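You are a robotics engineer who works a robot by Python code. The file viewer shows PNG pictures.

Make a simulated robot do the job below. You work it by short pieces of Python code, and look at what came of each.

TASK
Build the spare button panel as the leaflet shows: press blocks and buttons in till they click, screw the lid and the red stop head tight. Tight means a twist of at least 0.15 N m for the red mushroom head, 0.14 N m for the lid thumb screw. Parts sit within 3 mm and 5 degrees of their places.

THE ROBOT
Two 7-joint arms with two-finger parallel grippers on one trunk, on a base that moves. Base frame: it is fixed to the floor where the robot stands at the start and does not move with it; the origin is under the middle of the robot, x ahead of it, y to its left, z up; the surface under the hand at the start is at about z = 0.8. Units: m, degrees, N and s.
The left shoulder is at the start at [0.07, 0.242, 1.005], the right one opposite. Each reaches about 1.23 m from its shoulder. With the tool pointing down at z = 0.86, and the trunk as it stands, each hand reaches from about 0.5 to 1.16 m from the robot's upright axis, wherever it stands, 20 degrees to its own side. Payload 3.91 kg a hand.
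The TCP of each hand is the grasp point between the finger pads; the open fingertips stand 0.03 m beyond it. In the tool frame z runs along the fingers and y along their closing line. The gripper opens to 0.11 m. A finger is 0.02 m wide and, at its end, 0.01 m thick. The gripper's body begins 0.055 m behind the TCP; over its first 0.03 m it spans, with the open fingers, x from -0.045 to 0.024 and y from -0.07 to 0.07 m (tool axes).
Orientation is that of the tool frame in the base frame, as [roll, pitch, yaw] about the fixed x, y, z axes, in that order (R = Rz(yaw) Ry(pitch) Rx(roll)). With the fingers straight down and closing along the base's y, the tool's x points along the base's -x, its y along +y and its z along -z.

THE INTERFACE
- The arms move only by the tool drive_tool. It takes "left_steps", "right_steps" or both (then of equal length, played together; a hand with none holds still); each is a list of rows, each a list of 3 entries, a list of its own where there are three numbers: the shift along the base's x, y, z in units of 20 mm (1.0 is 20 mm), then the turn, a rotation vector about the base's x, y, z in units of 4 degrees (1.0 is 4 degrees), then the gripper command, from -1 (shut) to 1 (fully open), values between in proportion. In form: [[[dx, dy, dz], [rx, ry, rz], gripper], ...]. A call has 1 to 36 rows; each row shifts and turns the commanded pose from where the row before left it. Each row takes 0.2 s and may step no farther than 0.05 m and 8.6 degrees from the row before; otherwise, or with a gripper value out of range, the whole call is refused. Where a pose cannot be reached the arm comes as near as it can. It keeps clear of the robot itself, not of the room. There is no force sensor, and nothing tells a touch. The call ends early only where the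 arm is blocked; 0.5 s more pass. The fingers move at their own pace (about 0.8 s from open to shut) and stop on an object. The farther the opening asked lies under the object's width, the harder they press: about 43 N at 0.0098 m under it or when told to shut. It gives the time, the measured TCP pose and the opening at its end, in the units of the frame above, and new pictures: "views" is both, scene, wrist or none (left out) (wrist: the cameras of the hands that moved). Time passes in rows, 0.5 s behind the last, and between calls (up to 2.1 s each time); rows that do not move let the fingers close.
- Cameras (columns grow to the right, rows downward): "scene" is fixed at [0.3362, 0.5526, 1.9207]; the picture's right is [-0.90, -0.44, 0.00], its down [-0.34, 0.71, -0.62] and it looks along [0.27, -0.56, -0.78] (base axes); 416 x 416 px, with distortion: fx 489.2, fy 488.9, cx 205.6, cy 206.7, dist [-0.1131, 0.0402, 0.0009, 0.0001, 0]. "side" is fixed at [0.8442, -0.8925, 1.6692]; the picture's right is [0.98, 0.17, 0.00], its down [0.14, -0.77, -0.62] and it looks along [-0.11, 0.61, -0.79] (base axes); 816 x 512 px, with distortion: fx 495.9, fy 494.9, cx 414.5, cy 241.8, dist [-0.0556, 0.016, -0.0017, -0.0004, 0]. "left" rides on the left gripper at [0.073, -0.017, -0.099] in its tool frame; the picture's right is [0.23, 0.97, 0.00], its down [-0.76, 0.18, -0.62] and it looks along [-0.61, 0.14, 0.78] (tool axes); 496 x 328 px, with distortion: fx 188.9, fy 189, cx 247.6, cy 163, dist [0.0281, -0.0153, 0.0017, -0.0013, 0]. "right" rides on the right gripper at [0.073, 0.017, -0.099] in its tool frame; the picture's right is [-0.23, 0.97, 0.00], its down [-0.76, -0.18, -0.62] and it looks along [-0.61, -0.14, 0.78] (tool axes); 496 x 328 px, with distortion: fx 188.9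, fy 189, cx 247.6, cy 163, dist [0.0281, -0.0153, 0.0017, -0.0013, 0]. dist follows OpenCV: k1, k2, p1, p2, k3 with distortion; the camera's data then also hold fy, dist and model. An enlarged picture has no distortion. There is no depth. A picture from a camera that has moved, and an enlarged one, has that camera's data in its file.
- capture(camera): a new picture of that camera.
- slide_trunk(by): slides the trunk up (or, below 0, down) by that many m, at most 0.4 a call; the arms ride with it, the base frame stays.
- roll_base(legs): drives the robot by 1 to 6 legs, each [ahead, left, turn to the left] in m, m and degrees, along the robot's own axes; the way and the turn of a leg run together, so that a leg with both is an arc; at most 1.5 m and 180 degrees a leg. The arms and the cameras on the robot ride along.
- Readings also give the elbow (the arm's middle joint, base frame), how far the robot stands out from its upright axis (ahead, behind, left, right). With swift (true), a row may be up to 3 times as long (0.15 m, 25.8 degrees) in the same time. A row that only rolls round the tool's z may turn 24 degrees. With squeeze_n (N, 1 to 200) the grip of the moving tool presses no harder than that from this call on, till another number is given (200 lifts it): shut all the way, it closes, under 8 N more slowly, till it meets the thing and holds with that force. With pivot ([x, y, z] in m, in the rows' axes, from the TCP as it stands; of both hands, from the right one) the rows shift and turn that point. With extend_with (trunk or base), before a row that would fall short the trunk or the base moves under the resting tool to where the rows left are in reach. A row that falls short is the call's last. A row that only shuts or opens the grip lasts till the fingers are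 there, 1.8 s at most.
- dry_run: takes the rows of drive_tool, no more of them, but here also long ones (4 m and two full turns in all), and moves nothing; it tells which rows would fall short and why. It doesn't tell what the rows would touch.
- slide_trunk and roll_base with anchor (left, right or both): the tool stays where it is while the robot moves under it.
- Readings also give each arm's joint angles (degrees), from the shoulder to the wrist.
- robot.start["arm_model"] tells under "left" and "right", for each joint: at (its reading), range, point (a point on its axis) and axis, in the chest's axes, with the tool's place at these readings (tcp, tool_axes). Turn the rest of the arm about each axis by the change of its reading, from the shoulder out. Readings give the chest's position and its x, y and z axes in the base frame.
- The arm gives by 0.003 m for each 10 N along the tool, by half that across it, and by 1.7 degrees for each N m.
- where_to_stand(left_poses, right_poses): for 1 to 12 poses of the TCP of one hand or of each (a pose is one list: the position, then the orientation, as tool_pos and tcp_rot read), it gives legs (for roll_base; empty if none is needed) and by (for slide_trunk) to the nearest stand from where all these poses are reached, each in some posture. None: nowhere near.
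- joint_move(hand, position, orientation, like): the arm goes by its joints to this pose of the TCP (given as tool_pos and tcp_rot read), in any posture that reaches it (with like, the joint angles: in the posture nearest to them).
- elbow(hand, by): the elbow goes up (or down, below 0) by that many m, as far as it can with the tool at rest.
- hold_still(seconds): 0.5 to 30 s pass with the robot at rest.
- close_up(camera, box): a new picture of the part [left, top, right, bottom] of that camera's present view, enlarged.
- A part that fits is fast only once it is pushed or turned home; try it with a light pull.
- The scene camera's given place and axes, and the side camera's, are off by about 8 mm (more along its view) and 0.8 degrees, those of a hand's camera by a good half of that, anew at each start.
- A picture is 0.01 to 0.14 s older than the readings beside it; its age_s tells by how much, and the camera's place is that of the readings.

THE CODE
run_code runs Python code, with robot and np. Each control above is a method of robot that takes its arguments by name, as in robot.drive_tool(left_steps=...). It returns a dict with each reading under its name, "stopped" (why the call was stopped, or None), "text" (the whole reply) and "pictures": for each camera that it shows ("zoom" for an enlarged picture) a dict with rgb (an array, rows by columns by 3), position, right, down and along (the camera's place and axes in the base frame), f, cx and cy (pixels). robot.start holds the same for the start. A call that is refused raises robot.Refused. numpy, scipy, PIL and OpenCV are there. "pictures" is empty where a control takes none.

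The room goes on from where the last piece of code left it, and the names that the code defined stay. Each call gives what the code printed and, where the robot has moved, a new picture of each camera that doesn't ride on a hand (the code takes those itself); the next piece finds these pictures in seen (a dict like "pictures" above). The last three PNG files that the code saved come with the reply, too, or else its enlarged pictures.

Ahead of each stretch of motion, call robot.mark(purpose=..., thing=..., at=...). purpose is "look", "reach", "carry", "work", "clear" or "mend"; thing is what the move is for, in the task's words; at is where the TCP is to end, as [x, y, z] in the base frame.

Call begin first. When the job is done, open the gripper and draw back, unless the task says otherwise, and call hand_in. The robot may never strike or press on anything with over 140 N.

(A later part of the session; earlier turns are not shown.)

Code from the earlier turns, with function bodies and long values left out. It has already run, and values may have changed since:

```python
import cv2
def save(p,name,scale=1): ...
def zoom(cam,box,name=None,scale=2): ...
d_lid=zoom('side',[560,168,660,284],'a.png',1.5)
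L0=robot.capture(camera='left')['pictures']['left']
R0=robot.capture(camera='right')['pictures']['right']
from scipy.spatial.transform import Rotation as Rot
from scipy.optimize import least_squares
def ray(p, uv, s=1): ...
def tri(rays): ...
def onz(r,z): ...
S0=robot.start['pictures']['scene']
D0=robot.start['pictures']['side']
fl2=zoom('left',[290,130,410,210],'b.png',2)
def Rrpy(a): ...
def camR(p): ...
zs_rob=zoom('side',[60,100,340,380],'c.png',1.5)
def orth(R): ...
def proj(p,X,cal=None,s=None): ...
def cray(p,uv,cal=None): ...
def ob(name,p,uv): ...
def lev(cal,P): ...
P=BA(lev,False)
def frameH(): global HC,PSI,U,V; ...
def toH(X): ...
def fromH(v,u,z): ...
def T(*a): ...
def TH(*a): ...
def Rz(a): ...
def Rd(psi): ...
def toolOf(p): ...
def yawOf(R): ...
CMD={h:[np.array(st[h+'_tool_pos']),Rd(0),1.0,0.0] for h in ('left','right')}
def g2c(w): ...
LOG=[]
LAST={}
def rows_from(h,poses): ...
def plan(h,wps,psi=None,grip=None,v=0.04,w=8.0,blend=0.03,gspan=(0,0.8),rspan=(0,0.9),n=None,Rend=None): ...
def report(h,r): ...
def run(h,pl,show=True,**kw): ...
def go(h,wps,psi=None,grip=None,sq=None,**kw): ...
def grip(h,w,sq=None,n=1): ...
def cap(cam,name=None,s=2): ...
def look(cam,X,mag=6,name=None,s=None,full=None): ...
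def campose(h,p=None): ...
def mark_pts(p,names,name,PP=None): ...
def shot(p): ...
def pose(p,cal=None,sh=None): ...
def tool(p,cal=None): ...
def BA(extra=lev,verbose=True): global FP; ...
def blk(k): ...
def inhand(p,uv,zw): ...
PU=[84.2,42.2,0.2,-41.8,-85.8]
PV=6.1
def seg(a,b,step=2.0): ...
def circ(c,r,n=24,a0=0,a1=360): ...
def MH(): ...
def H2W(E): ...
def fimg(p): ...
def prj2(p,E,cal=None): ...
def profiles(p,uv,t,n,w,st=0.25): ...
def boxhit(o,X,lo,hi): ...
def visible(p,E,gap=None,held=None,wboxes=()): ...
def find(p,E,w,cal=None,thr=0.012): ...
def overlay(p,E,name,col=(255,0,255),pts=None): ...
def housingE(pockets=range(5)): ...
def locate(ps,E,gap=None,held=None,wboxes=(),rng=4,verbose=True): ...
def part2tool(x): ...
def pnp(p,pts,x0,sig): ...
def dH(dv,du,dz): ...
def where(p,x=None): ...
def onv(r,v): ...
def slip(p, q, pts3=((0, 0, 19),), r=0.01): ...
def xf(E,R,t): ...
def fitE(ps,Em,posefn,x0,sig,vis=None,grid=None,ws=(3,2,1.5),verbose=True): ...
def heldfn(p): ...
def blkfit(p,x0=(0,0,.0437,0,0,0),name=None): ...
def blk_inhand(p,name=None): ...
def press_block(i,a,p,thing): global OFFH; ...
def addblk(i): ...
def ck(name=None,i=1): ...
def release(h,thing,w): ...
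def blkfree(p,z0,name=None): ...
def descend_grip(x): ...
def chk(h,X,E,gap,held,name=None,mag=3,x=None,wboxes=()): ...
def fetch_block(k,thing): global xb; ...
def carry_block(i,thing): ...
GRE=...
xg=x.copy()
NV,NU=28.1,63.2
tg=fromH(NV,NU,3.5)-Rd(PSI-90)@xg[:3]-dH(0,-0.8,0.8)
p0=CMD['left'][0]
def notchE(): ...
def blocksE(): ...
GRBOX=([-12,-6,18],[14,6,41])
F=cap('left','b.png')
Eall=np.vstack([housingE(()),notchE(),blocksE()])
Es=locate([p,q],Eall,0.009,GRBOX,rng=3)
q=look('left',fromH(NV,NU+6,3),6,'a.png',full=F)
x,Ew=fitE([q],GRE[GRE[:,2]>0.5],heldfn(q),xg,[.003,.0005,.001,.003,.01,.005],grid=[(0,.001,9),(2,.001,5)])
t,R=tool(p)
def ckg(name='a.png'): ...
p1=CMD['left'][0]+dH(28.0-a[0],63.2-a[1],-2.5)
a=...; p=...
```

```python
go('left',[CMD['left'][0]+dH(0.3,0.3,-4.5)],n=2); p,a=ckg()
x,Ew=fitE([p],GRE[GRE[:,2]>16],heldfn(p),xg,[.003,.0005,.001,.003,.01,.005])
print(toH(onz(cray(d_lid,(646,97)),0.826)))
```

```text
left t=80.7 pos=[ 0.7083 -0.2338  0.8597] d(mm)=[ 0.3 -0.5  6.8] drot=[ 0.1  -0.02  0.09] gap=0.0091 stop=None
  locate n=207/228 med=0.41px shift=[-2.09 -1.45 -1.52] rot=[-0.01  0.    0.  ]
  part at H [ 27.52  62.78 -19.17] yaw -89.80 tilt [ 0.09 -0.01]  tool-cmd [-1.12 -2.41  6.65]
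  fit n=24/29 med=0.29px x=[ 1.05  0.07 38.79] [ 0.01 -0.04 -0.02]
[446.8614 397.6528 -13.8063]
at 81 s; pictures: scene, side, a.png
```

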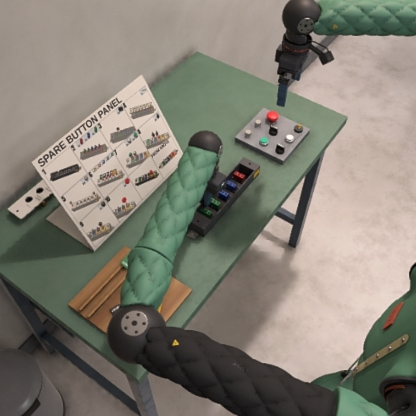

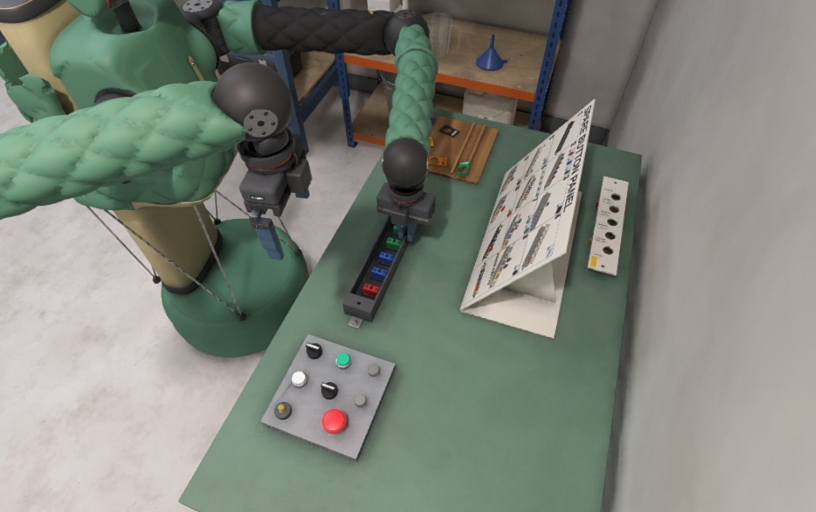

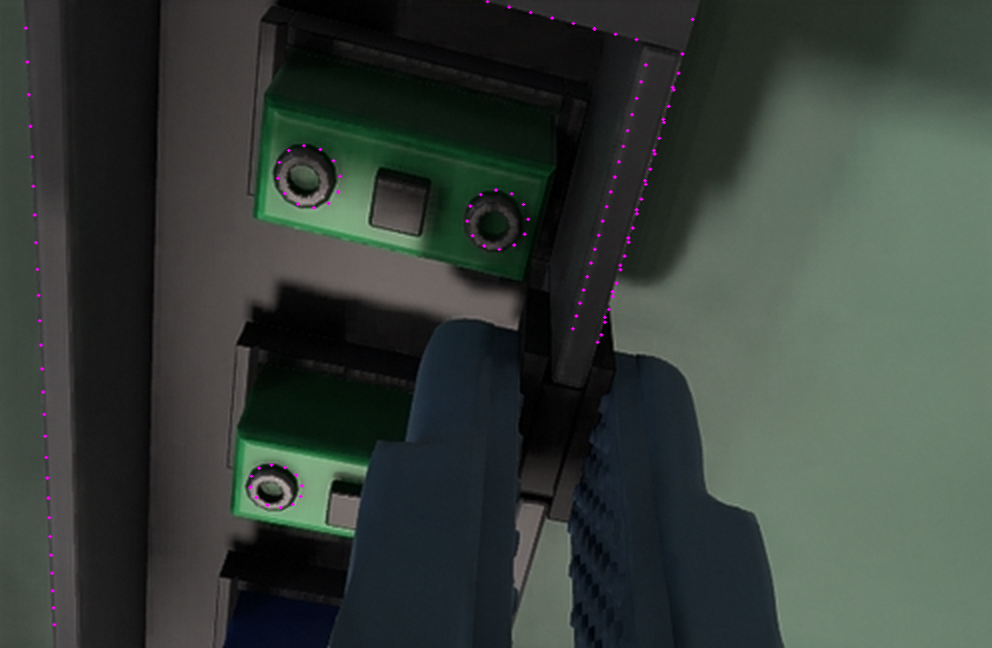

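```python
l1=look('scene',[1.17,-0.0,0.825],6,'a.png')
l2=look('side',[1.0,-0.36,0.9],2.5,'b.png')
l3=look('side',[1.13,-0.2,0.82],8,'c.png')
```

```text
at 81 s; pictures: a.png, b.png, c.png
```

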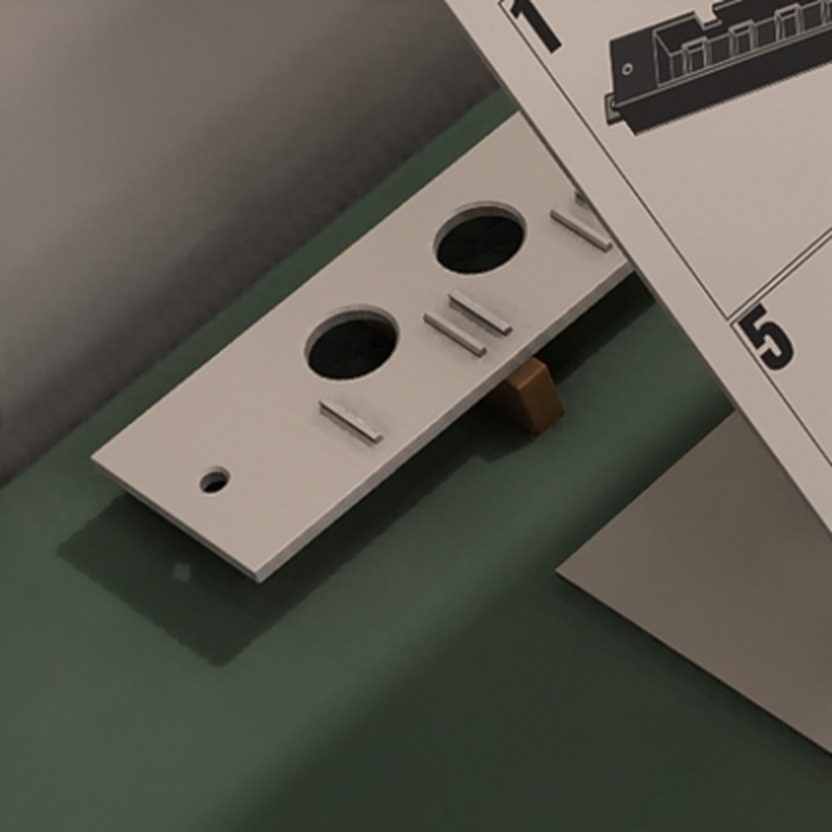

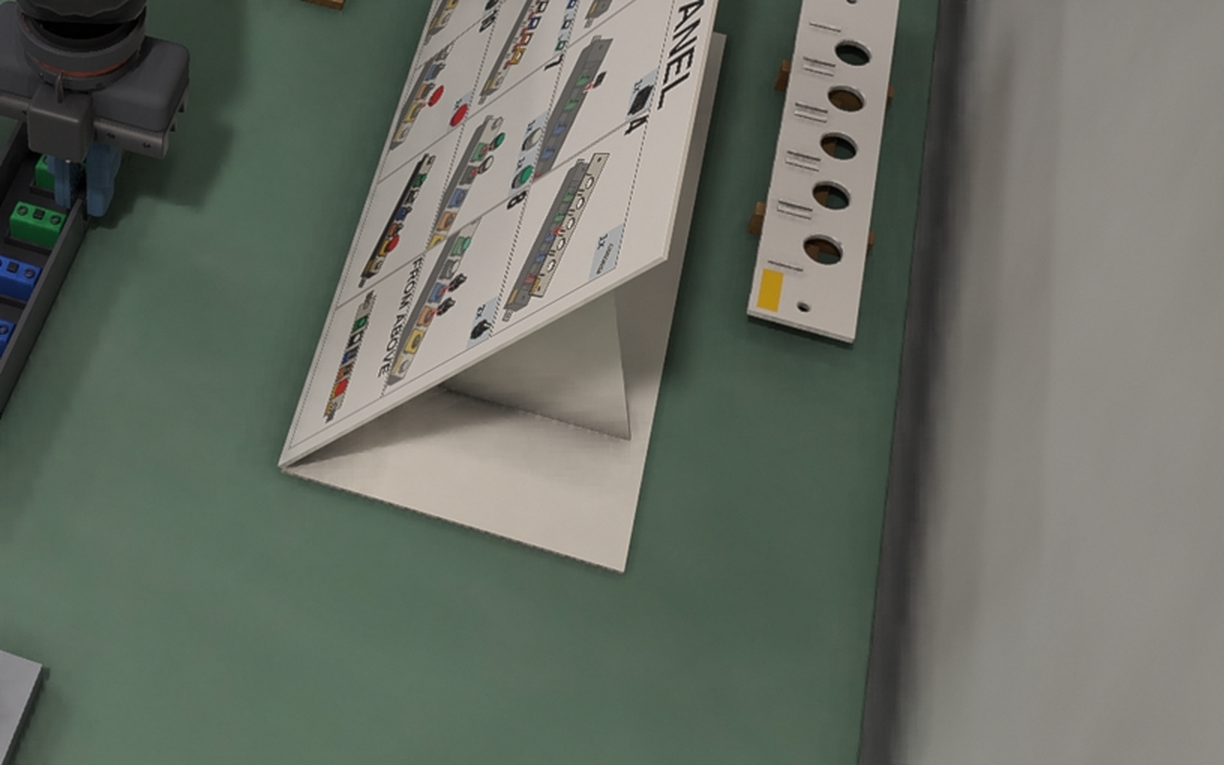

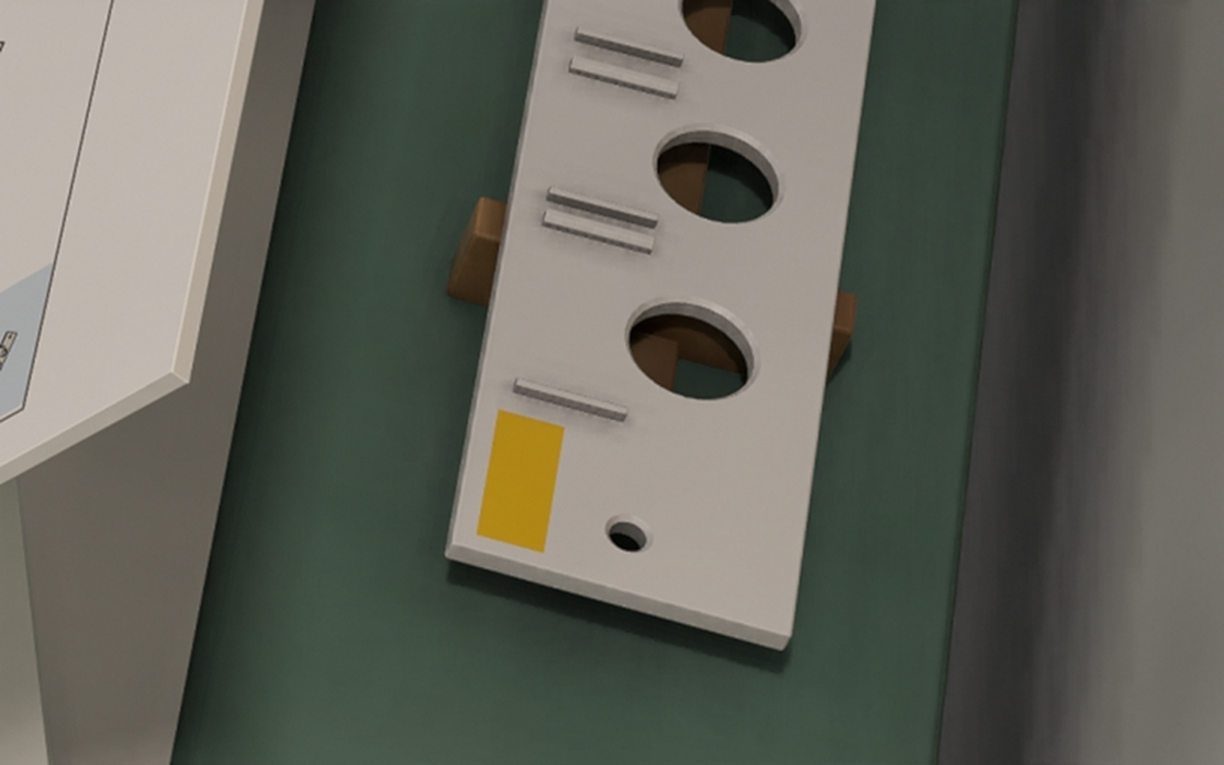

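```python
for k,a,b in [('hole',(214,479),(646,97)),('c near',(258,574),(569,56)),('c far',(91,457),(732,93)),('big1',(351,341),(649,192)),('big2',(479,237),(637,273)),('rest',(545,365),(524,205))]:
    print(k,*TH((l1,a),(d_lid,b)))
zl=T((l1,(214,479)),(d_lid,(646,97)))[0][2]; print(zl)
for uv in [(629,533),(452,544),(791,636),(691,348),(717,173)]: print(toH(onz(cray(l3,uv),zl)))
def onu(r,u):
    o,d=r; return o+d*((HC+U*u/1000-o)@U)/(d@U)
u0=toH(onz(cray(l3,(791,636)),zl))[1]; print('thick',toH(onu(cray(l3,(786,650)),u0)))
ZTAB=HC[2]-0.0383
print('leaf foot',[toH(onz(cray(p_,uv),ZTAB+0.002)).round(0) for p_,uv in [(l2,(279,465)),(l2,(624,571)),(l2,(726,35)),(l1,(556,571))]])
print('leaf top',toH(P['leafTL']),TH((S0,(141,74)),(l2,(666,260))))
print('table back',[toH(onz(cray(l2,uv),ZTAB)).round(0) for uv in [(940,0),(858,764)]])
print('table',[toH(onz(cray(D0,uv),ZTAB)).round(0) for uv in [(411,104),(641,155),(180,502)]],[toH(onz(cray(S0,uv),ZTAB)).round(0) for uv in [(347,117),(138,379),(199,52)]])
print('robot axis',toH([0,0,0.8]))
for uv in [(913,480),(700,695),(515,530)]: print('base',onz(cray(zs_rob,uv),0.1),onz(cray(zs_rob,uv),0.2))
print('stool',tri([cray(S0 if 0 else dict(seen['scene'],cam='scene',s=1),(15,380)),cray(L0,(551,208))]))
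LC=fromH(446,397-133,0)
for z in (0.85,1.15):
    print(robot.where_to_stand(left_poses=[[LC[0],LC[1],z,180,0,180-100]])['text'])
print({k:v for k,v in LAST.items() if k not in('pictures','text')})
```

```text
hole [447.0714 398.777  -14.786 ] [0.0, 0.0]
c near [417.3355 411.8042 -15.6396] [0.4, 0.4]
c far [476.9674 411.7965 -14.899 ] [0.2, 0.2]
big1 [453.0879 349.6069 -14.9544] [0.1, 0.1]
big2 [452.9386 307.6254 -15.0746] [0.1, 0.1]
rest [410.0197 326.75   -15.1724] [1.1, 1.1]
0.8250203095978478
[446.1292 133.016  -14.786 ]
[416.3788 119.7232 -14.786 ]
[475.8731 119.8695 -14.786 ]
[452.1094 179.6717 -14.786 ]
[452.2243 223.8857 -14.786 ]
thick [476.3327 119.8695 -18.9856]
leaf foot [array([188., -59., -36.]), array([380., -59., -36.]), array([376., 361., -36.]), array([375., 361., -36.])]
leaf top [334.0628 360.837  224.8177] (array([339.9903, -60.1058, 225.4888]), [0.9, 0.9])
table back [array([509., 446., -38.]), array([ 509., -124.,  -38.])]
table [array([-140.,  550.,  -38.]), array([507., 555., -38.]), array([-135., -559.,  -38.])] [array([-139., -554.,  -38.]), array([-138.,  558.,  -38.]), array([ 498., -557.,  -38.])]
robot axis [-708.8759  172.411   -39.8063]
base [0.258  0.0789 0.1   ] [0.2948 0.0167 0.2   ]
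base [ 0.0883 -0.2892  0.1   ] [ 0.1358 -0.328   0.2   ]
base [-0.2669 -0.0987  0.1   ] [-0.1969 -0.1496  0.2   ]
stool (array([1.0911, 0.3672, 0.3984]), [10.0, 10.0])
legs: [[0.3, -0.075, 0.0]]
by: 0.0
legs: [[0.3, -0.075, 0.0], [0.0, 0.0, -15.0]]
by: 0.0
{'stopped': None, 'time_s': 80.7, 'left_tool_pos': [0.7083, -0.2338, 0.8597], 'left_tcp_rot': [180.0, -0.1, 80.4], 'left_finger_gap': 0.0091, 'left_joint angles': [92.2, 5.9, -87.1, 89.7, 91.8, -92.9, -15.7], 'left_elbow': [0.6108, 0.2629, 1.0289], 'right_tool_pos': [0.5765, -0.463, 1.1407], 'right_tcp_rot': [179.8, -0.1, -180.0], 'right_finger_gap': 0.11, 'right_joint angles': [-5.6, 120.7, 25.0, 113.2, -55.2, 92.8, -147.5], 'right_elbow': [0.1319, -0.6994, 1.2891], "left joints allow a turn about the tool's z of": [150.0, -190.0], 'trunk travel left (down, up)': [-0.45, 0.49], 'robot x, y, heading': [-0.0008, -0.0007, 0.1], 'stands out': [0.768, 0.27, 0.328, 0.805], 'chest position': [0.0065, -0.0052, 1.0049], 'chest axes': [[1.0, 0.0001, -0.0073], [-0.0001, 1.0, 0.0043], [0.0073, -0.0043, 1.0]]}
at 81 s; pictures: scene, side
```

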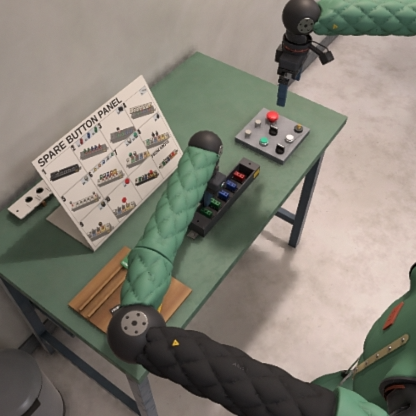

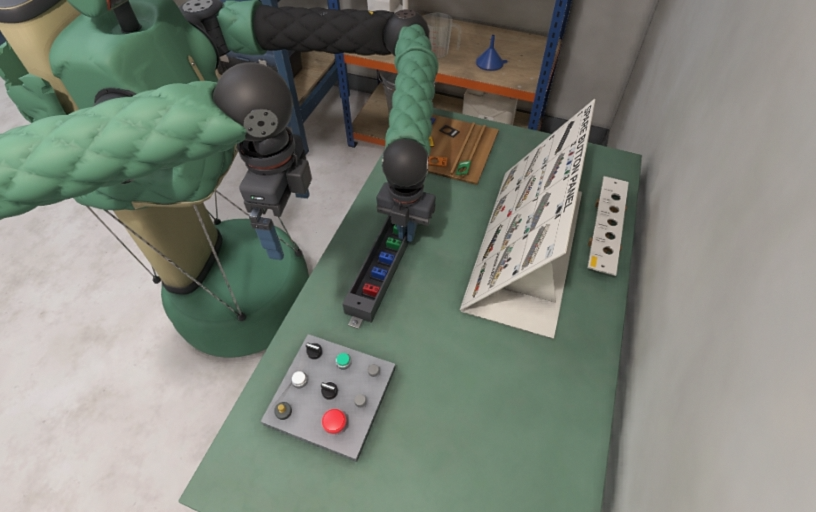

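```python
print('wall foot',[toH(onz(cray(fl2,uv),0)).round(0) for uv in [(50,0),(548,170),(700,0)]])
print('wall foot R',[toH(onz(cray(R0,uv),0)).round(0) for uv in [(0,281),(222,270)]])
AM=robot.start['arm_model']
def fk(h,q):
    m=AM[h]; R=np.eye(3);t=np.zeros(3); pts=[];axs=[]
    for i in range(7):
        a=np.array(m['axis'][i]);a/=np.linalg.norm(a);p=np.array(m['point'][i]); pts.append(R@p+t);axs.append(R@a)
        Ri=cv2.Rodrigues(a*np.radians(q[i]-m['at'][i]))[0]; t=R@(p-Ri@p)+t; R=R@Ri
    return R@np.array(m['tcp'])+t,R@orth(np.array(m['tool_axes']).T),np.array(pts),np.array(axs)
def chest(r=None):
    r=r or LAST; return np.array(r['chest position']),orth(np.array(r['chest axes']).T)
def fkw(h,q,ch=None):
    c,Rc=ch or chest(); t,R,pts,ax=fk(h,q); return c+Rc@t,Rc@R,c+pts@Rc.T
for l in LOG[::12]:
    t,R,pts=fkw('left',l[3]['left_joint angles'],chest(l[3])); print(((t-l[3]['left_tool_pos'])*1000).round(0),((pts[3]-l[3]['left_elbow'])*1000).round(0),l[3]['left_joint angles'])
def ik(h,X,R,ch,q0,elb=None,wel=0.02):
    lo,hi=np.array(AM[h]['range']).T
    def f(q):
        t,Q,pts=fkw(h,q,ch); r=[(t-X)*100,Rot.from_matrix(Q@R.T).as_rotvec()*30,(q-q0)*1e-4]
        if elb is not None: r.append([(pts[3][2]-elb)*wel*100])
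        return np.concatenate(r)
    s=least_squares(f,np.clip(q0,lo+.1,hi-.1),bounds=(lo,hi)); return s.x,np.linalg.norm(s.fun[:6])
LEAF=np.array([fromH(188+(338-188)*b,u,-36+261*b) for u in np.linspace(-60,361,43) for b in np.linspace(0,1,14)])
def segd(a,b,Pn):
    t=np.clip((Pn-a)@(b-a)/((b-a)@(b-a)),0,1); d=np.linalg.norm(Pn-a-np.outer(t,b-a),axis=1); i=d.argmin(); return d[i],t[i]*np.linalg.norm(b-a)
for (bx,by,hd,up) in [(0.3,0,0,0.4),(0.25,-0.03,-25,0.4),(0.28,-0.03,-30,0.4),(0.28,-0.03,-30,0.48),(0.28,0,-40,0.4)]:
    ch=(np.array([bx,by,1.005+up]),Rz(hd)); print((bx,by,hd,up),toH([bx,by,0]).round(0))
    X=fromH(446.6,290,11)
    for ez in (1.2,1.35,1.45,1.55):
        q,e=ik('left',X,Rd(PSI-90),ch,np.array([70,30,-70,70,80,-60,0.]),ez); t,R,pts=fkw('left',q,ch)
        print('  ',ez,q.round(0),round(e,2),toH(pts[3]).round(0),np.round(segd(pts[5],pts[3],LEAF),3))
```

```text
wall foot [array([ 550., 1057., -840.]), array([ 522., 1588., -840.]), array([ 329., 1579., -840.])]
wall foot R [array([  517., -2134.,  -840.]), array([  517., -1250.,  -840.])]
[-9.  1.  6.] [-2.  1.  0.] [100.2, 37.5, -90.3, 102.2, 98.8, -93.9, 130.9]
[-7.  0.  8.] [ 1. -4.  2.] [94.0, 4.7, -90.0, 91.8, 93.4, -90.0, 77.1]
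[-7.  3.  7.] [-0.  1.  2.] [91.7, 38.1, -86.5, 96.8, 91.4, -94.1, -24.5]
[-7.  1.  8.] [-2. -1.  1.] [94.1, 8.8, -90.1, 94.4, 93.6, -89.8, 75.5]
[-8. -0.  8.] [-2. -5.  1.] [92.2, 5.9, -87.1, 89.7, 91.8, -92.9, -15.7]
(0.3, 0, 0, 0.4) [-413.  224. -840.]
   1.2 [ 67.   8. -95.  61.  74. -73. -44.] 0.0 [ 90. 603. 360.] [0.026 0.129]
   1.35 [  86.   -0. -135.   61.  113.  -50.  -46.] 0.0 [141. 538. 510.] [0.06  0.106]
   1.45 [  91.   -6. -147.   61.  128.  -44.  -51.] 0.0 [146. 495. 545.] [0.066 0.098]
   1.55 [  91.   -6. -147.   61.  128.  -44.  -51.] 0.01 [146. 495. 545.] [0.066 0.098]
(0.25, -0.03, -25, 0.4) [-457.  186. -840.]
   1.2 [ 60.  42. -83.  75.  72. -73. -40.] 0.0 [115. 629. 360.] [0.033 0.128]
   1.35 [  85.   37. -127.   75.   98.  -51.  -38.] 0.0 [177. 577. 510.] [0.066 0.108]
   1.45 [  94.   29. -147.   75.  116.  -40.  -43.] 0.0 [197. 512. 574.] [0.077 0.09 ]
   1.55 [  94.   29. -147.   75.  116.  -40.  -43.] 0.0 [197. 512. 574.] [0.077 0.09 ]
(0.28, -0.03, -30, 0.4) [-428.  191. -840.]
   1.2 [ 55.  50. -79.  83.  70. -73. -35.] 0.0 [145. 656. 360.] [0.042 0.125]
   1.35 [  85.   46. -125.   83.   91.  -52.  -31.] 0.0 [212. 606. 510.] [0.072 0.11 ]
   1.45 [  96.   37. -147.   83.  107.  -39.  -34.] 0.0 [238. 536. 584.] [0.084 0.084]
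   1.55 [  96.   37. -147.   83.  107.  -39.  -34.] 0.0 [238. 536. 584.] [0.084 0.084]
(0.28, -0.03, -30, 0.48) [-428.  191. -840.]
   1.2 [ 44.  44. -65.  76.  61. -73. -41.] 0.0 [114. 628. 360.] [0.033 0.128]
   1.35 [  72.   44. -114.   76.   85.  -52.  -33.] 0.0 [200. 597. 510.] [0.07  0.112]
   1.45 [  88.   33. -147.   76.  109.  -35.  -37.] 0.0 [244. 505. 605.] [0.086 0.077]
   1.55 [  88.   33. -147.   76.  109.  -35.  -37.] 0.0 [244. 505. 605.] [0.086 0.076]
(0.28, 0, -40, 0.4) [-433.  220. -840.]
   1.2 [ 45.  59. -67.  88.  68. -73. -32.] 0.0 [165. 672. 360.] [0.048 0.123]
   1.35 [  83.   57. -123.   88.   87.  -52.  -27.] 0.0 [235. 622. 510.] [0.076 0.108]
   1.45 [  97.   49. -147.   88.  100.  -39.  -28.] 0.0 [262. 556. 583.] [0.087 0.08 ]
   1.55 [  97.   49. -147.   88.  100.  -39.  -28.] 0.0 [262. 556. 583.] [0.087 0.08 ]
at 81 s; pictures: none, as the robot has not moved
```

```python
w1=zoom('side',[570,100,680,180],'a.png',1.5);w1.update(cam='side',s=1.5)
w2=look('side',CMD['left'][0]+[0,0,0.11],4,'b.png')
w3=zoom('scene',[0,190,80,270],'c.png',2);w3.update(cam='scene',s=2)
```

```text
at 81 s; pictures: a.png, b.png, c.png
```

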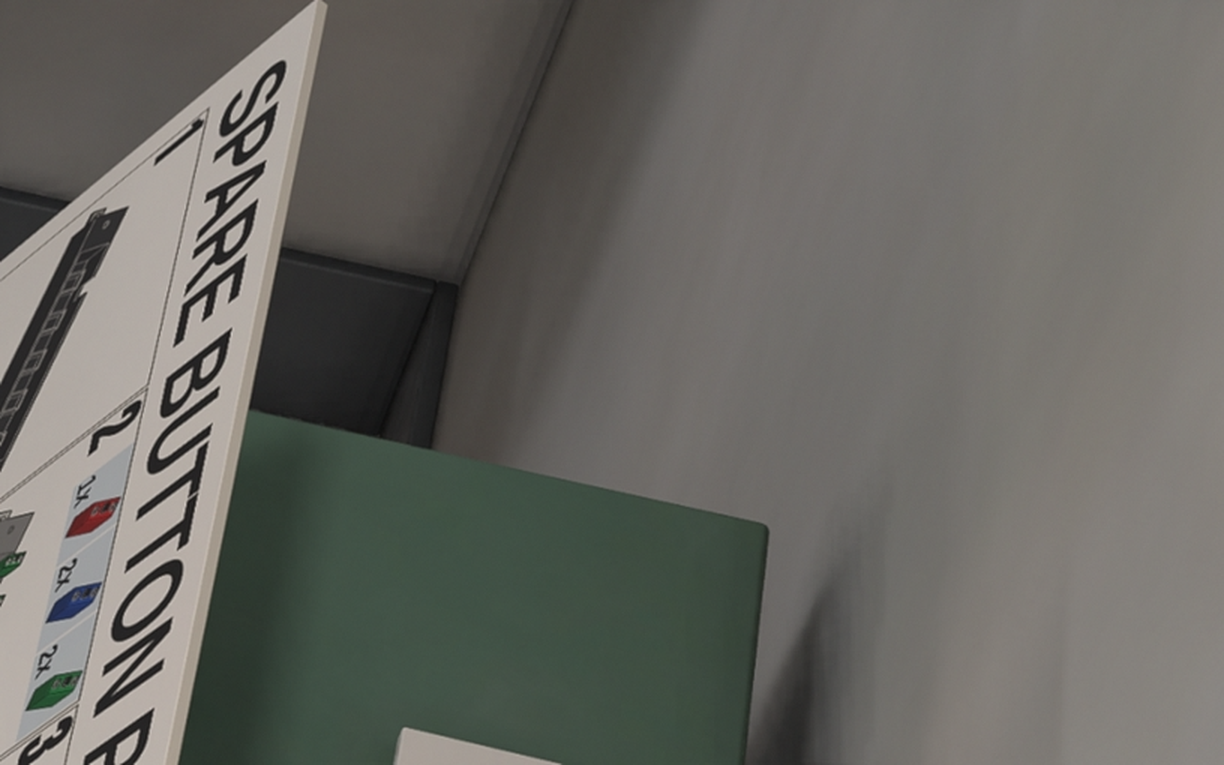

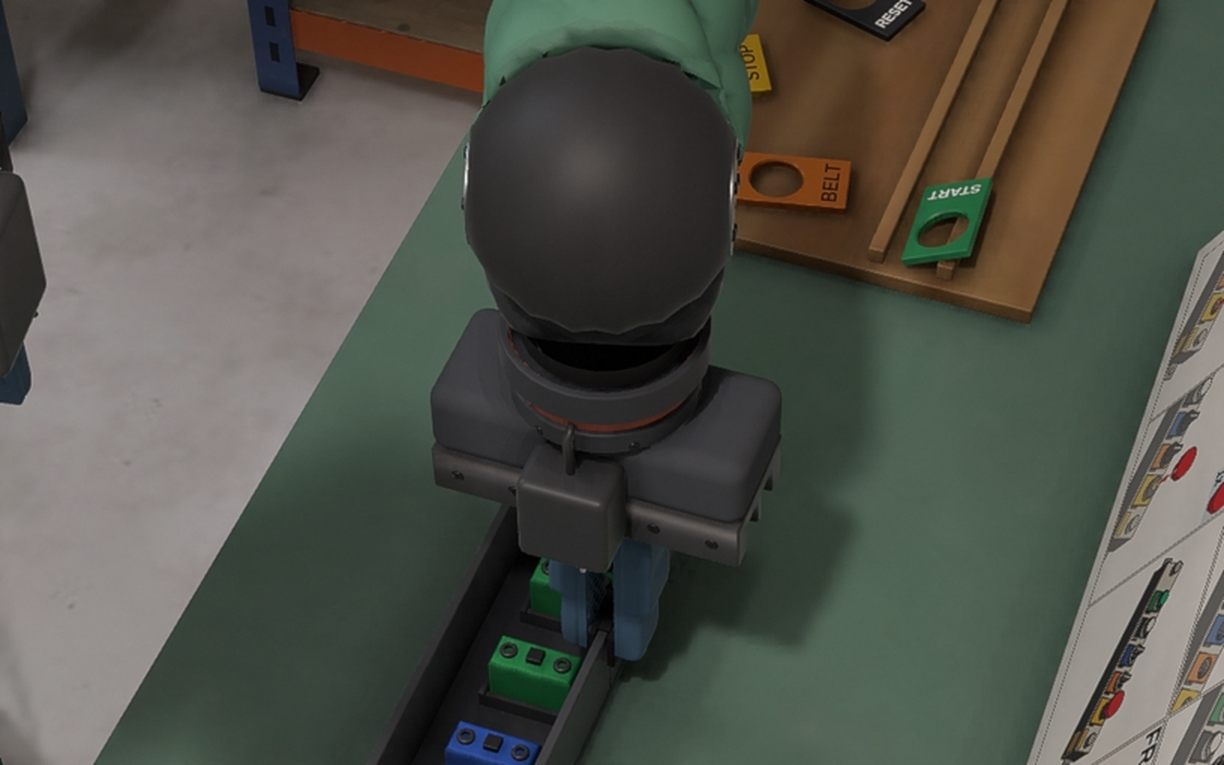

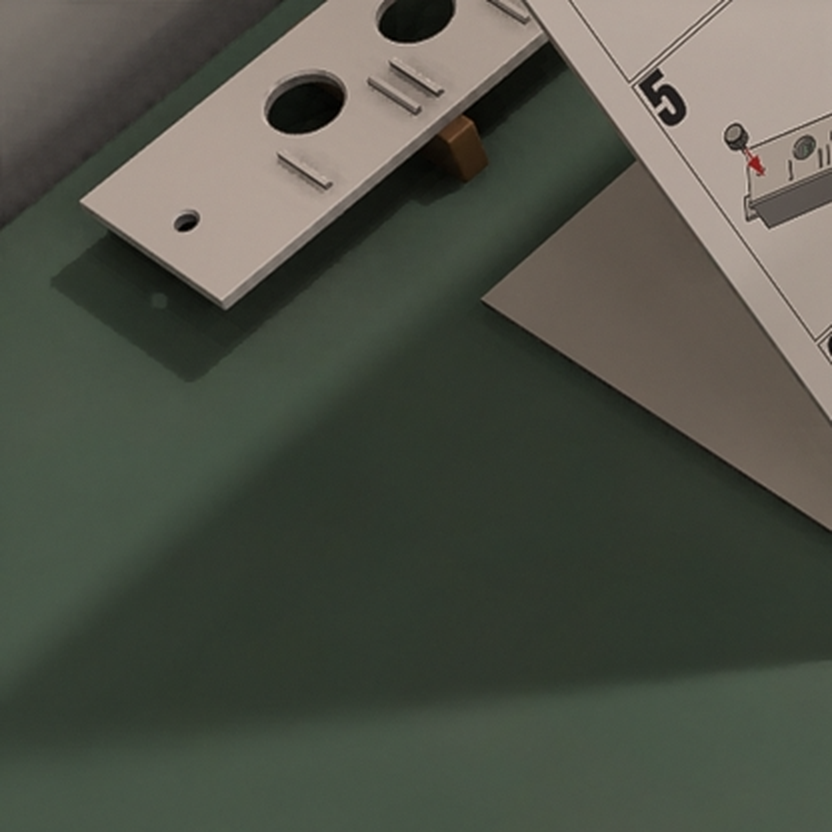

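```python
print('skirt top corner',TH((w1,(458,286)),(fl2,(597,244))),TH((w1,(433,290)),(fl2,(594,234))))
for uv in [(458,286),(575,0)]: print(toH(onu(cray(w1,uv),1597)))
t=CMD['left'][0]+dH(-1.1,-2.4,6.6); R=CMD['left'][1]
def intool(p,uv,ax,val):
    o,d=cray(p,uv); o=R.T@(o-t);d=R.T@d; return ((o+d*(val-o[ax])/d[ax])*1000).round(1)
for uv in [(434,484),(738,566),(431,400),(781,395)]: print(intool(w2,uv,0,-0.024),intool(w2,uv,0,0.024))
for uv in [(463,185),(738,200),(484,60),(757,30)]: print(intool(w2,uv,2,-0.19))
```

```text
skirt top corner (array([ 529.9886, 1593.1415, -737.0302]), [0.4, 0.4]) (array([ 516.4444, 1569.1986, -724.5879]), [0.3, 0.3])
[ 530.6555 1597.     -739.4711]
[ 532.6252 1597.     -559.6703]
[-24.  -54.4 -58.4] [ 24.  -77.8   1.4]
[-24.   56.  -58.7] [24.  41.4  1.1]
[ -24.   -52.9 -101.1] [ 24.  -76.1 -44.7]
[ -24.    68.  -146.6] [ 24.   54.3 -93.7]
[ -11.6  -41.6 -190. ]
[  10.7   41.1 -190. ]
[  45.3  -57.1 -190. ]
[  89.1   21.4 -190. ]
at 81 s; pictures: none, as the robot has not moved
```

```python
robot.mark(purpose='clear',thing='cable grommet',at=[float(b) for b in CMD['left'][0]+[0,0,0.04]])
p0,R_,g_,ps_=CMD['left']; p1=p0+dH(-0.4,-0.4,5.0)
run('left',([(p1,R_,-1.0),(p1,R_,g2c(0.02))],ps_))
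go('left',[p1+[0,0,0.035]],v=0.02)
F=cap('left');p=look('left',fromH(NV-8,NU+5,0),4,'a.png',full=F)
robot.mark(purpose='reach',thing='lid',at=[float(b) for b in fromH(446.6,285,11)])
r=robot.slide_trunk(by=0.4); print(r['text'])
r=robot.roll_base(legs=[[0.27,0.05,-30]]); print(r['text']); LAST.update(r)
```

```text
left t=81.7 pos=[ 0.708  -0.2341  0.8593] d(mm)=[ 0.5 -0.5  1.4] drot=[0.12 0.08 0.09] gap=0.0202 stop=None
left t=82.7 pos=[ 0.7078 -0.2353  0.8947] d(mm)=[ 0.3 -1.7  1.8] drot=[0.12 0.08 0.09] gap=0.0202 stop=None
time_s: 88.1
left_tool_pos: [0.709, -0.2354, 1.2934]
left_tcp_rot: [-179.9, -0.1, 80.4]
left_finger_gap: 0.0202
left_joint angles: [94.4, 5.9, -85.8, 89.9, 94.0, -94.5, -15.4]
left_elbow: [0.6083, 0.2609, 1.4482]
right_tool_pos: [0.5784, -0.4641, 1.5399]
right_tcp_rot: [179.8, -0.1, -180.0]
right_finger_gap: 0.11
right_joint angles: [-5.0, 120.6, 24.8, 113.6, -55.0, 92.9, -147.3]
right_elbow: [0.1297, -0.7015, 1.6867]
trunk travel left (down, up): [-0.85, 0.09]
robot x, y, heading: [-0.0008, -0.0007, 0.1]
stands out: [0.768, 0.27, 0.326, 0.807]
chest position: [0.0126, -0.0067, 1.4026]
chest axes: [[1.0, 0.0001, -0.0086], [0.0, 1.0, 0.0046], [0.0086, -0.0046, 1.0]]
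time_s: 91.5
left_tool_pos: [0.7612, -0.5848, 1.2945]
left_tcp_rot: [-180.0, -0.1, 50.0]
left_finger_gap: 0.0202
left_joint angles: [94.5, 6.0, -85.8, 90.0, 94.1, -94.5, -15.3]
left_elbow: [0.9282, -0.1057, 1.4485]
right_tool_pos: [0.5332, -0.7153, 1.5412]
right_tcp_rot: [179.8, 0.0, 149.7]
right_finger_gap: 0.11
right_joint angles: [-4.9, 120.6, 24.9, 113.6, -55.0, 93.0, -147.2]
right_elbow: [0.0268, -0.6923, 1.6895]
trunk travel left (down, up): [-0.849, 0.091]
robot x, y, heading: [0.2692, -0.0235, -30.2]
stands out: [0.767, 0.27, 0.326, 0.807]
chest position: [0.2759, -0.0337, 1.4039]
chest axes: [[0.8631, -0.505, -0.0081], [0.505, 0.8631, 0.0047], [0.0046, -0.0082, 1.0]]
at 92 s; pictures: scene, side, a.png
```

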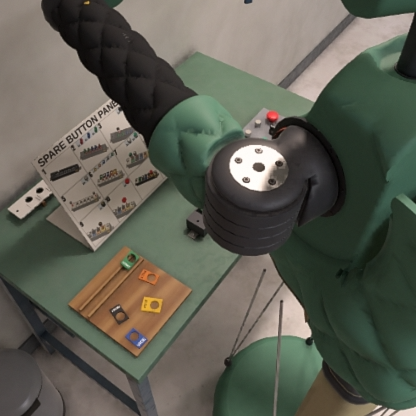

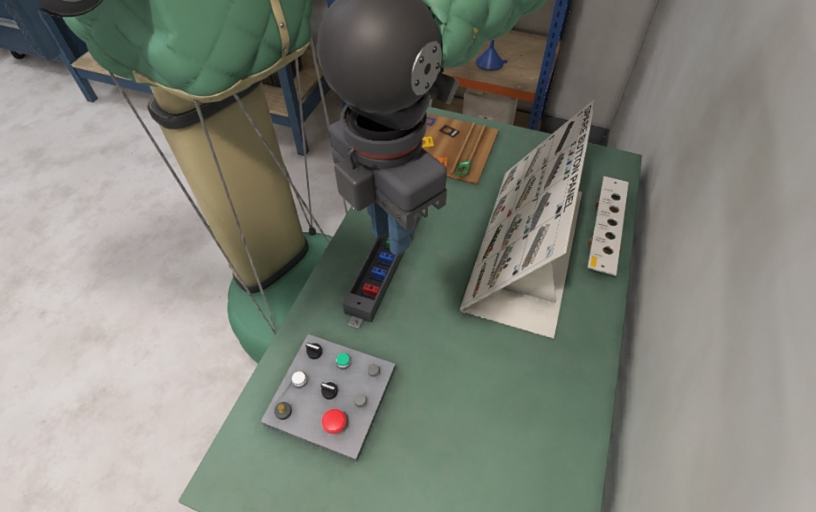

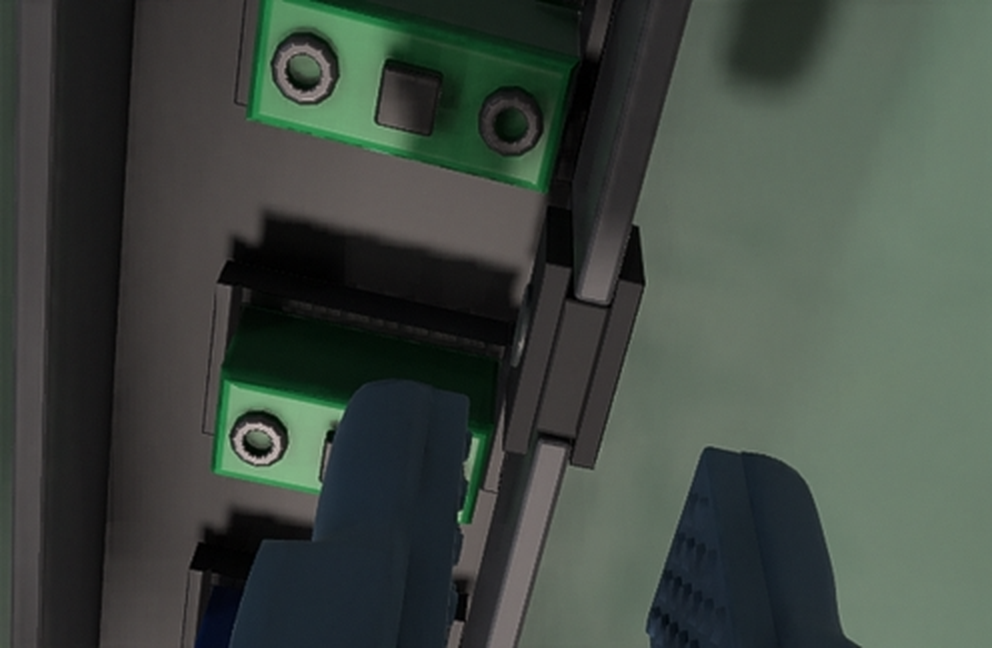

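```python
def resync(h,psi=None):
    F=cap(h); t,R=toolOf(F); pos=(t+np.array(LAST[h+'_tool_pos']))/2; ps=yawOf(R) if psi is None else psi
    CMD[h]=[pos,Rd(ps),CMD[h][2],ps]; print(h,pos,ps,yawOf(R),yawOf(Rrpy(LAST[h+'_tcp_rot'])))
resync('left',-130.0);resync('right',-30.3)
def armclear(r=None):
    r=r or LAST; t,R,pts=fkw('left',r['left_joint angles'],chest(r)); wr=np.array(r['left_tool_pos'])-Rrpy(r['left_tcp_rot'])[:,2]*0.19
    print('q',r['left_joint angles'],'elbow',toH(r['left_elbow']).round(0),'forearm-leaflet',np.round(segd(wr,np.array(r['left_elbow']),LEAF),3))
UG=285
tg=fromH(446.6,UG,310)
pl=plan('left',[fromH(330,150,400),tg],PSI-90.2,0.078,blend=0.15)
print(robot.dry_run(left_steps=rows_from('left',pl[0]))['text'])
r=run('left',pl); armclear()
```

```text
left [ 0.7607 -0.5841  1.2953] -130.0 -130.0184299241901 -130.0
right [ 0.5332 -0.7145  1.5409] -30.3 -30.333020273587547 -30.300000000000004
every row is in reach
left t=96.9 pos=[ 1.1599 -0.0863  1.1484] d(mm)=[ 2.3  1.2 -1.4] drot=[0.02 0.1  0.29] gap=0.0772 stop=None
q [85.6, 58.5, -90.1, 98.0, 87.0, -86.2, -29.9] elbow [158. 703. 538.] forearm-leaflet [0.287 0.103]
at 97 s; pictures: scene, side
```

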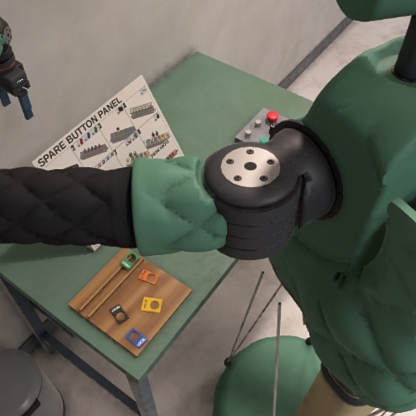

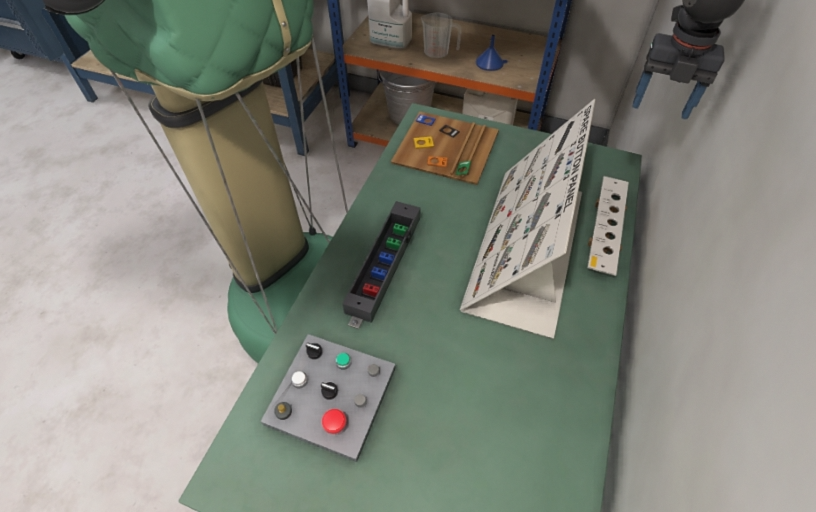

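```python
q0=np.array(LAST['left_joint angles'])
for ez in (1.5,1.55,1.6,1.65):
    q,e=ik('left',CMD['left'][0],CMD['left'][1],chest(),q0,ez); print(ez,q.round(0),e)
r=robot.elbow(hand='left',by=0.24); LAST.update(r); report('left',r); armclear(); print(r['stopped'])
go('left',[fromH(445,UG,160)],v=0.04); armclear()
F=cap('left','a.png');campose('left',F)
```

```text
1.5 [ 110.   53. -125.   97.  100.  -71.  -31.] 8.387423111017786e-07
1.55 [ 118.   49. -137.   97.  106.  -64.  -33.] 1.2300700174776834e-06
1.6 [ 123.   44. -147.   97.  113.  -58.  -36.] 0.00010247236754208243
1.65 [ 123.   44. -147.   97.  113.  -58.  -36.] 0.0012725185991406514
left t=99.4 pos=[ 1.1592 -0.086   1.1492] d(mm)=[ 1.6  1.5 -0.6] drot=[0.02 0.1  0.09] gap=0.0772 stop=None
q [124.1, 45.0, -147.1, 98.1, 112.4, -57.6, -35.1] elbow [162. 620. 761.] forearm-leaflet [0.296 0.   ]
None
left t=101.8 pos=[ 1.1573 -0.0885  1.0004] d(mm)=[ 1.2 -1.3  0.6] drot=[-0.08  0.12  0.09] gap=0.0772 stop=None
q [96.7, 52.2, -122.4, 94.1, 92.3, -62.5, -29.5] elbow [184. 660. 579.] forearm-leaflet [0.166 0.   ]
  cam-derived [ 1.1566 -0.0875  1.0011] d(mm)=[ 0.53 -0.22  1.32] drot=[0.13 0.02 0.1 ]
at 102 s; pictures: scene, side, a.png
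```

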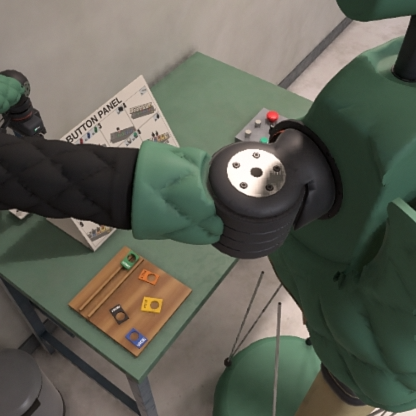

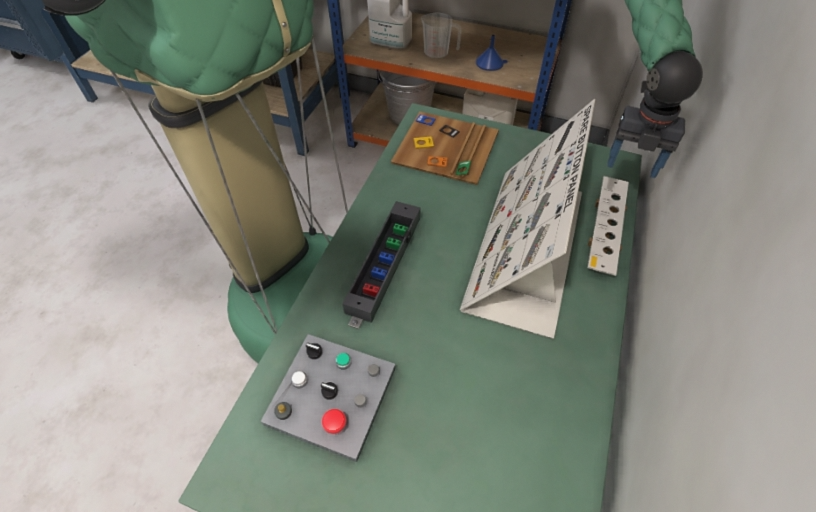

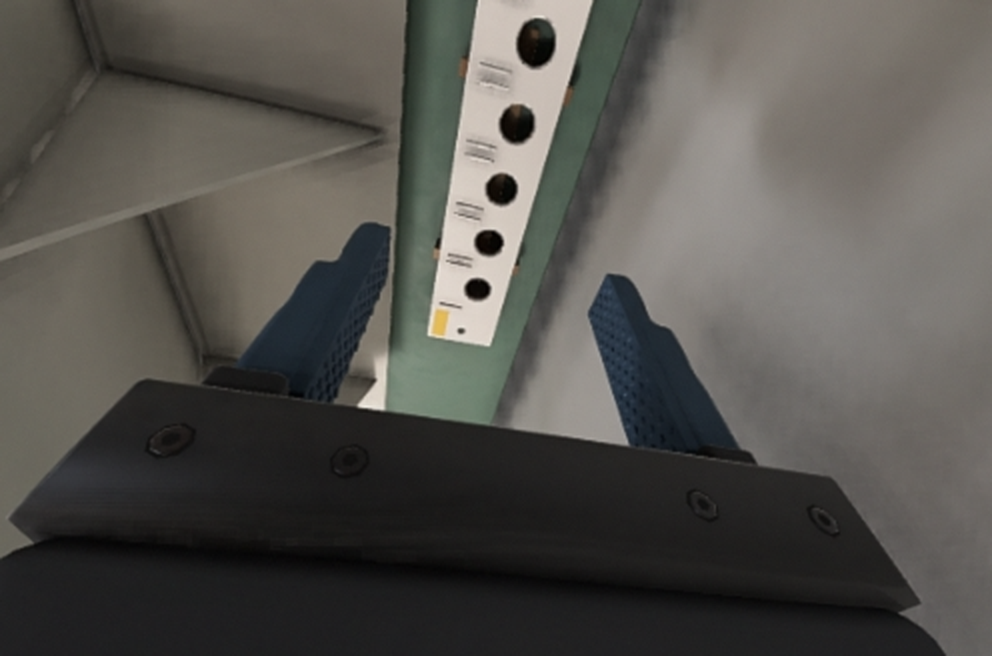

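```python
def jac(h,q,ch):
    c,Rc=ch; t,R,pts,ax=fk(h,q); return np.vstack([Rc@np.cross(ax,t-pts).T,Rc@ax.T])
def simmn(h,q,d,ch,n=50):
    q=np.array(q,float)
    for i in range(n): q+=np.degrees(np.linalg.pinv(jac(h,q,ch))@np.r_[d,0,0,0]/n)
    return q
print(simmn('left',[124.1,45.0,-147.1,98.1,112.4,-57.6,-35.1],[0,0,-0.15],chest()).round(1))
for q0 in (LAST['left_joint angles'],):
    q=simmn('left',q0,[0,0,-0.15],chest()); t,R,pts=fkw('left',q); print(q.round(1),segd(pts[5]+[.008,0,-.008],pts[3],LEAF))
for ug in (285,305,345,365,385):
    s=[]
    for j3 in (-90,-105,-120,-135,-147):
        X=fromH(446.6,ug,11)+[-.008,0,.008]
        def f(q):
            t,Q,pts=fkw('left',q); return np.r_[(t-X)*100,Rot.from_matrix(Q@CMD['left'][1].T).as_rotvec()*30,q[2]-j3]
        q=least_squares(f,np.array(LAST['left_joint angles'])).x; t,R,pts=fkw('left',q); s.append(round(segd(pts[5]+[.008,0,-.008],pts[3],LEAF)[0]*1000))
    print(ug,s)
```

```text
[ 111.7   41.9 -148.3   94.   107.9  -46.9  -33.1]
[  85.4   46.8 -124.    85.2   89.5  -52.3  -30.2] (np.float64(0.07175674618082145), np.float64(0.11332396220781357))
285 [48, 59, 69, 79, 84]
305 [55, 62, 70, 78, 84]
345 [73, 76, 79, 82, 85]
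365 [83, 85, 87, 89, 90]
385 [95, 96, 97, 98, 98]
at 102 s; pictures: none, as the robot has not moved
```

```python
UG=355
robot.mark(purpose='reach',thing='lid',at=[float(b) for b in fromH(446.9,UG,11)])
go('left',[fromH(446,UG,75),fromH(446,UG,24)],PSI-90.25,v=0.04,blend=0.05); armclear()
F=cap('left','a.png');campose('left',F)
la=look('left',fromH(447,375,-15),2.2,'b.png',full=F); lb=look('left',fromH(447,250,-15),4,'c.png',full=F)
```

```text
left t=103.5 pos=[ 1.1714 -0.0173  0.864 ] d(mm)=[2.3 1.2 0.2] drot=[-0.08  0.12  0.14] gap=0.0772 stop=None
q [86.4, 52.9, -123.9, 86.7, 89.6, -52.8, -35.0] elbow [181. 666. 521.] forearm-leaflet [0.089 0.067]
  cam-derived [ 1.1713 -0.0181  0.8652] d(mm)=[2.18 0.37 1.41] drot=[0.06 0.14 0.11]
at 104 s; pictures: scene, side, a.png, b.png, c.png
```

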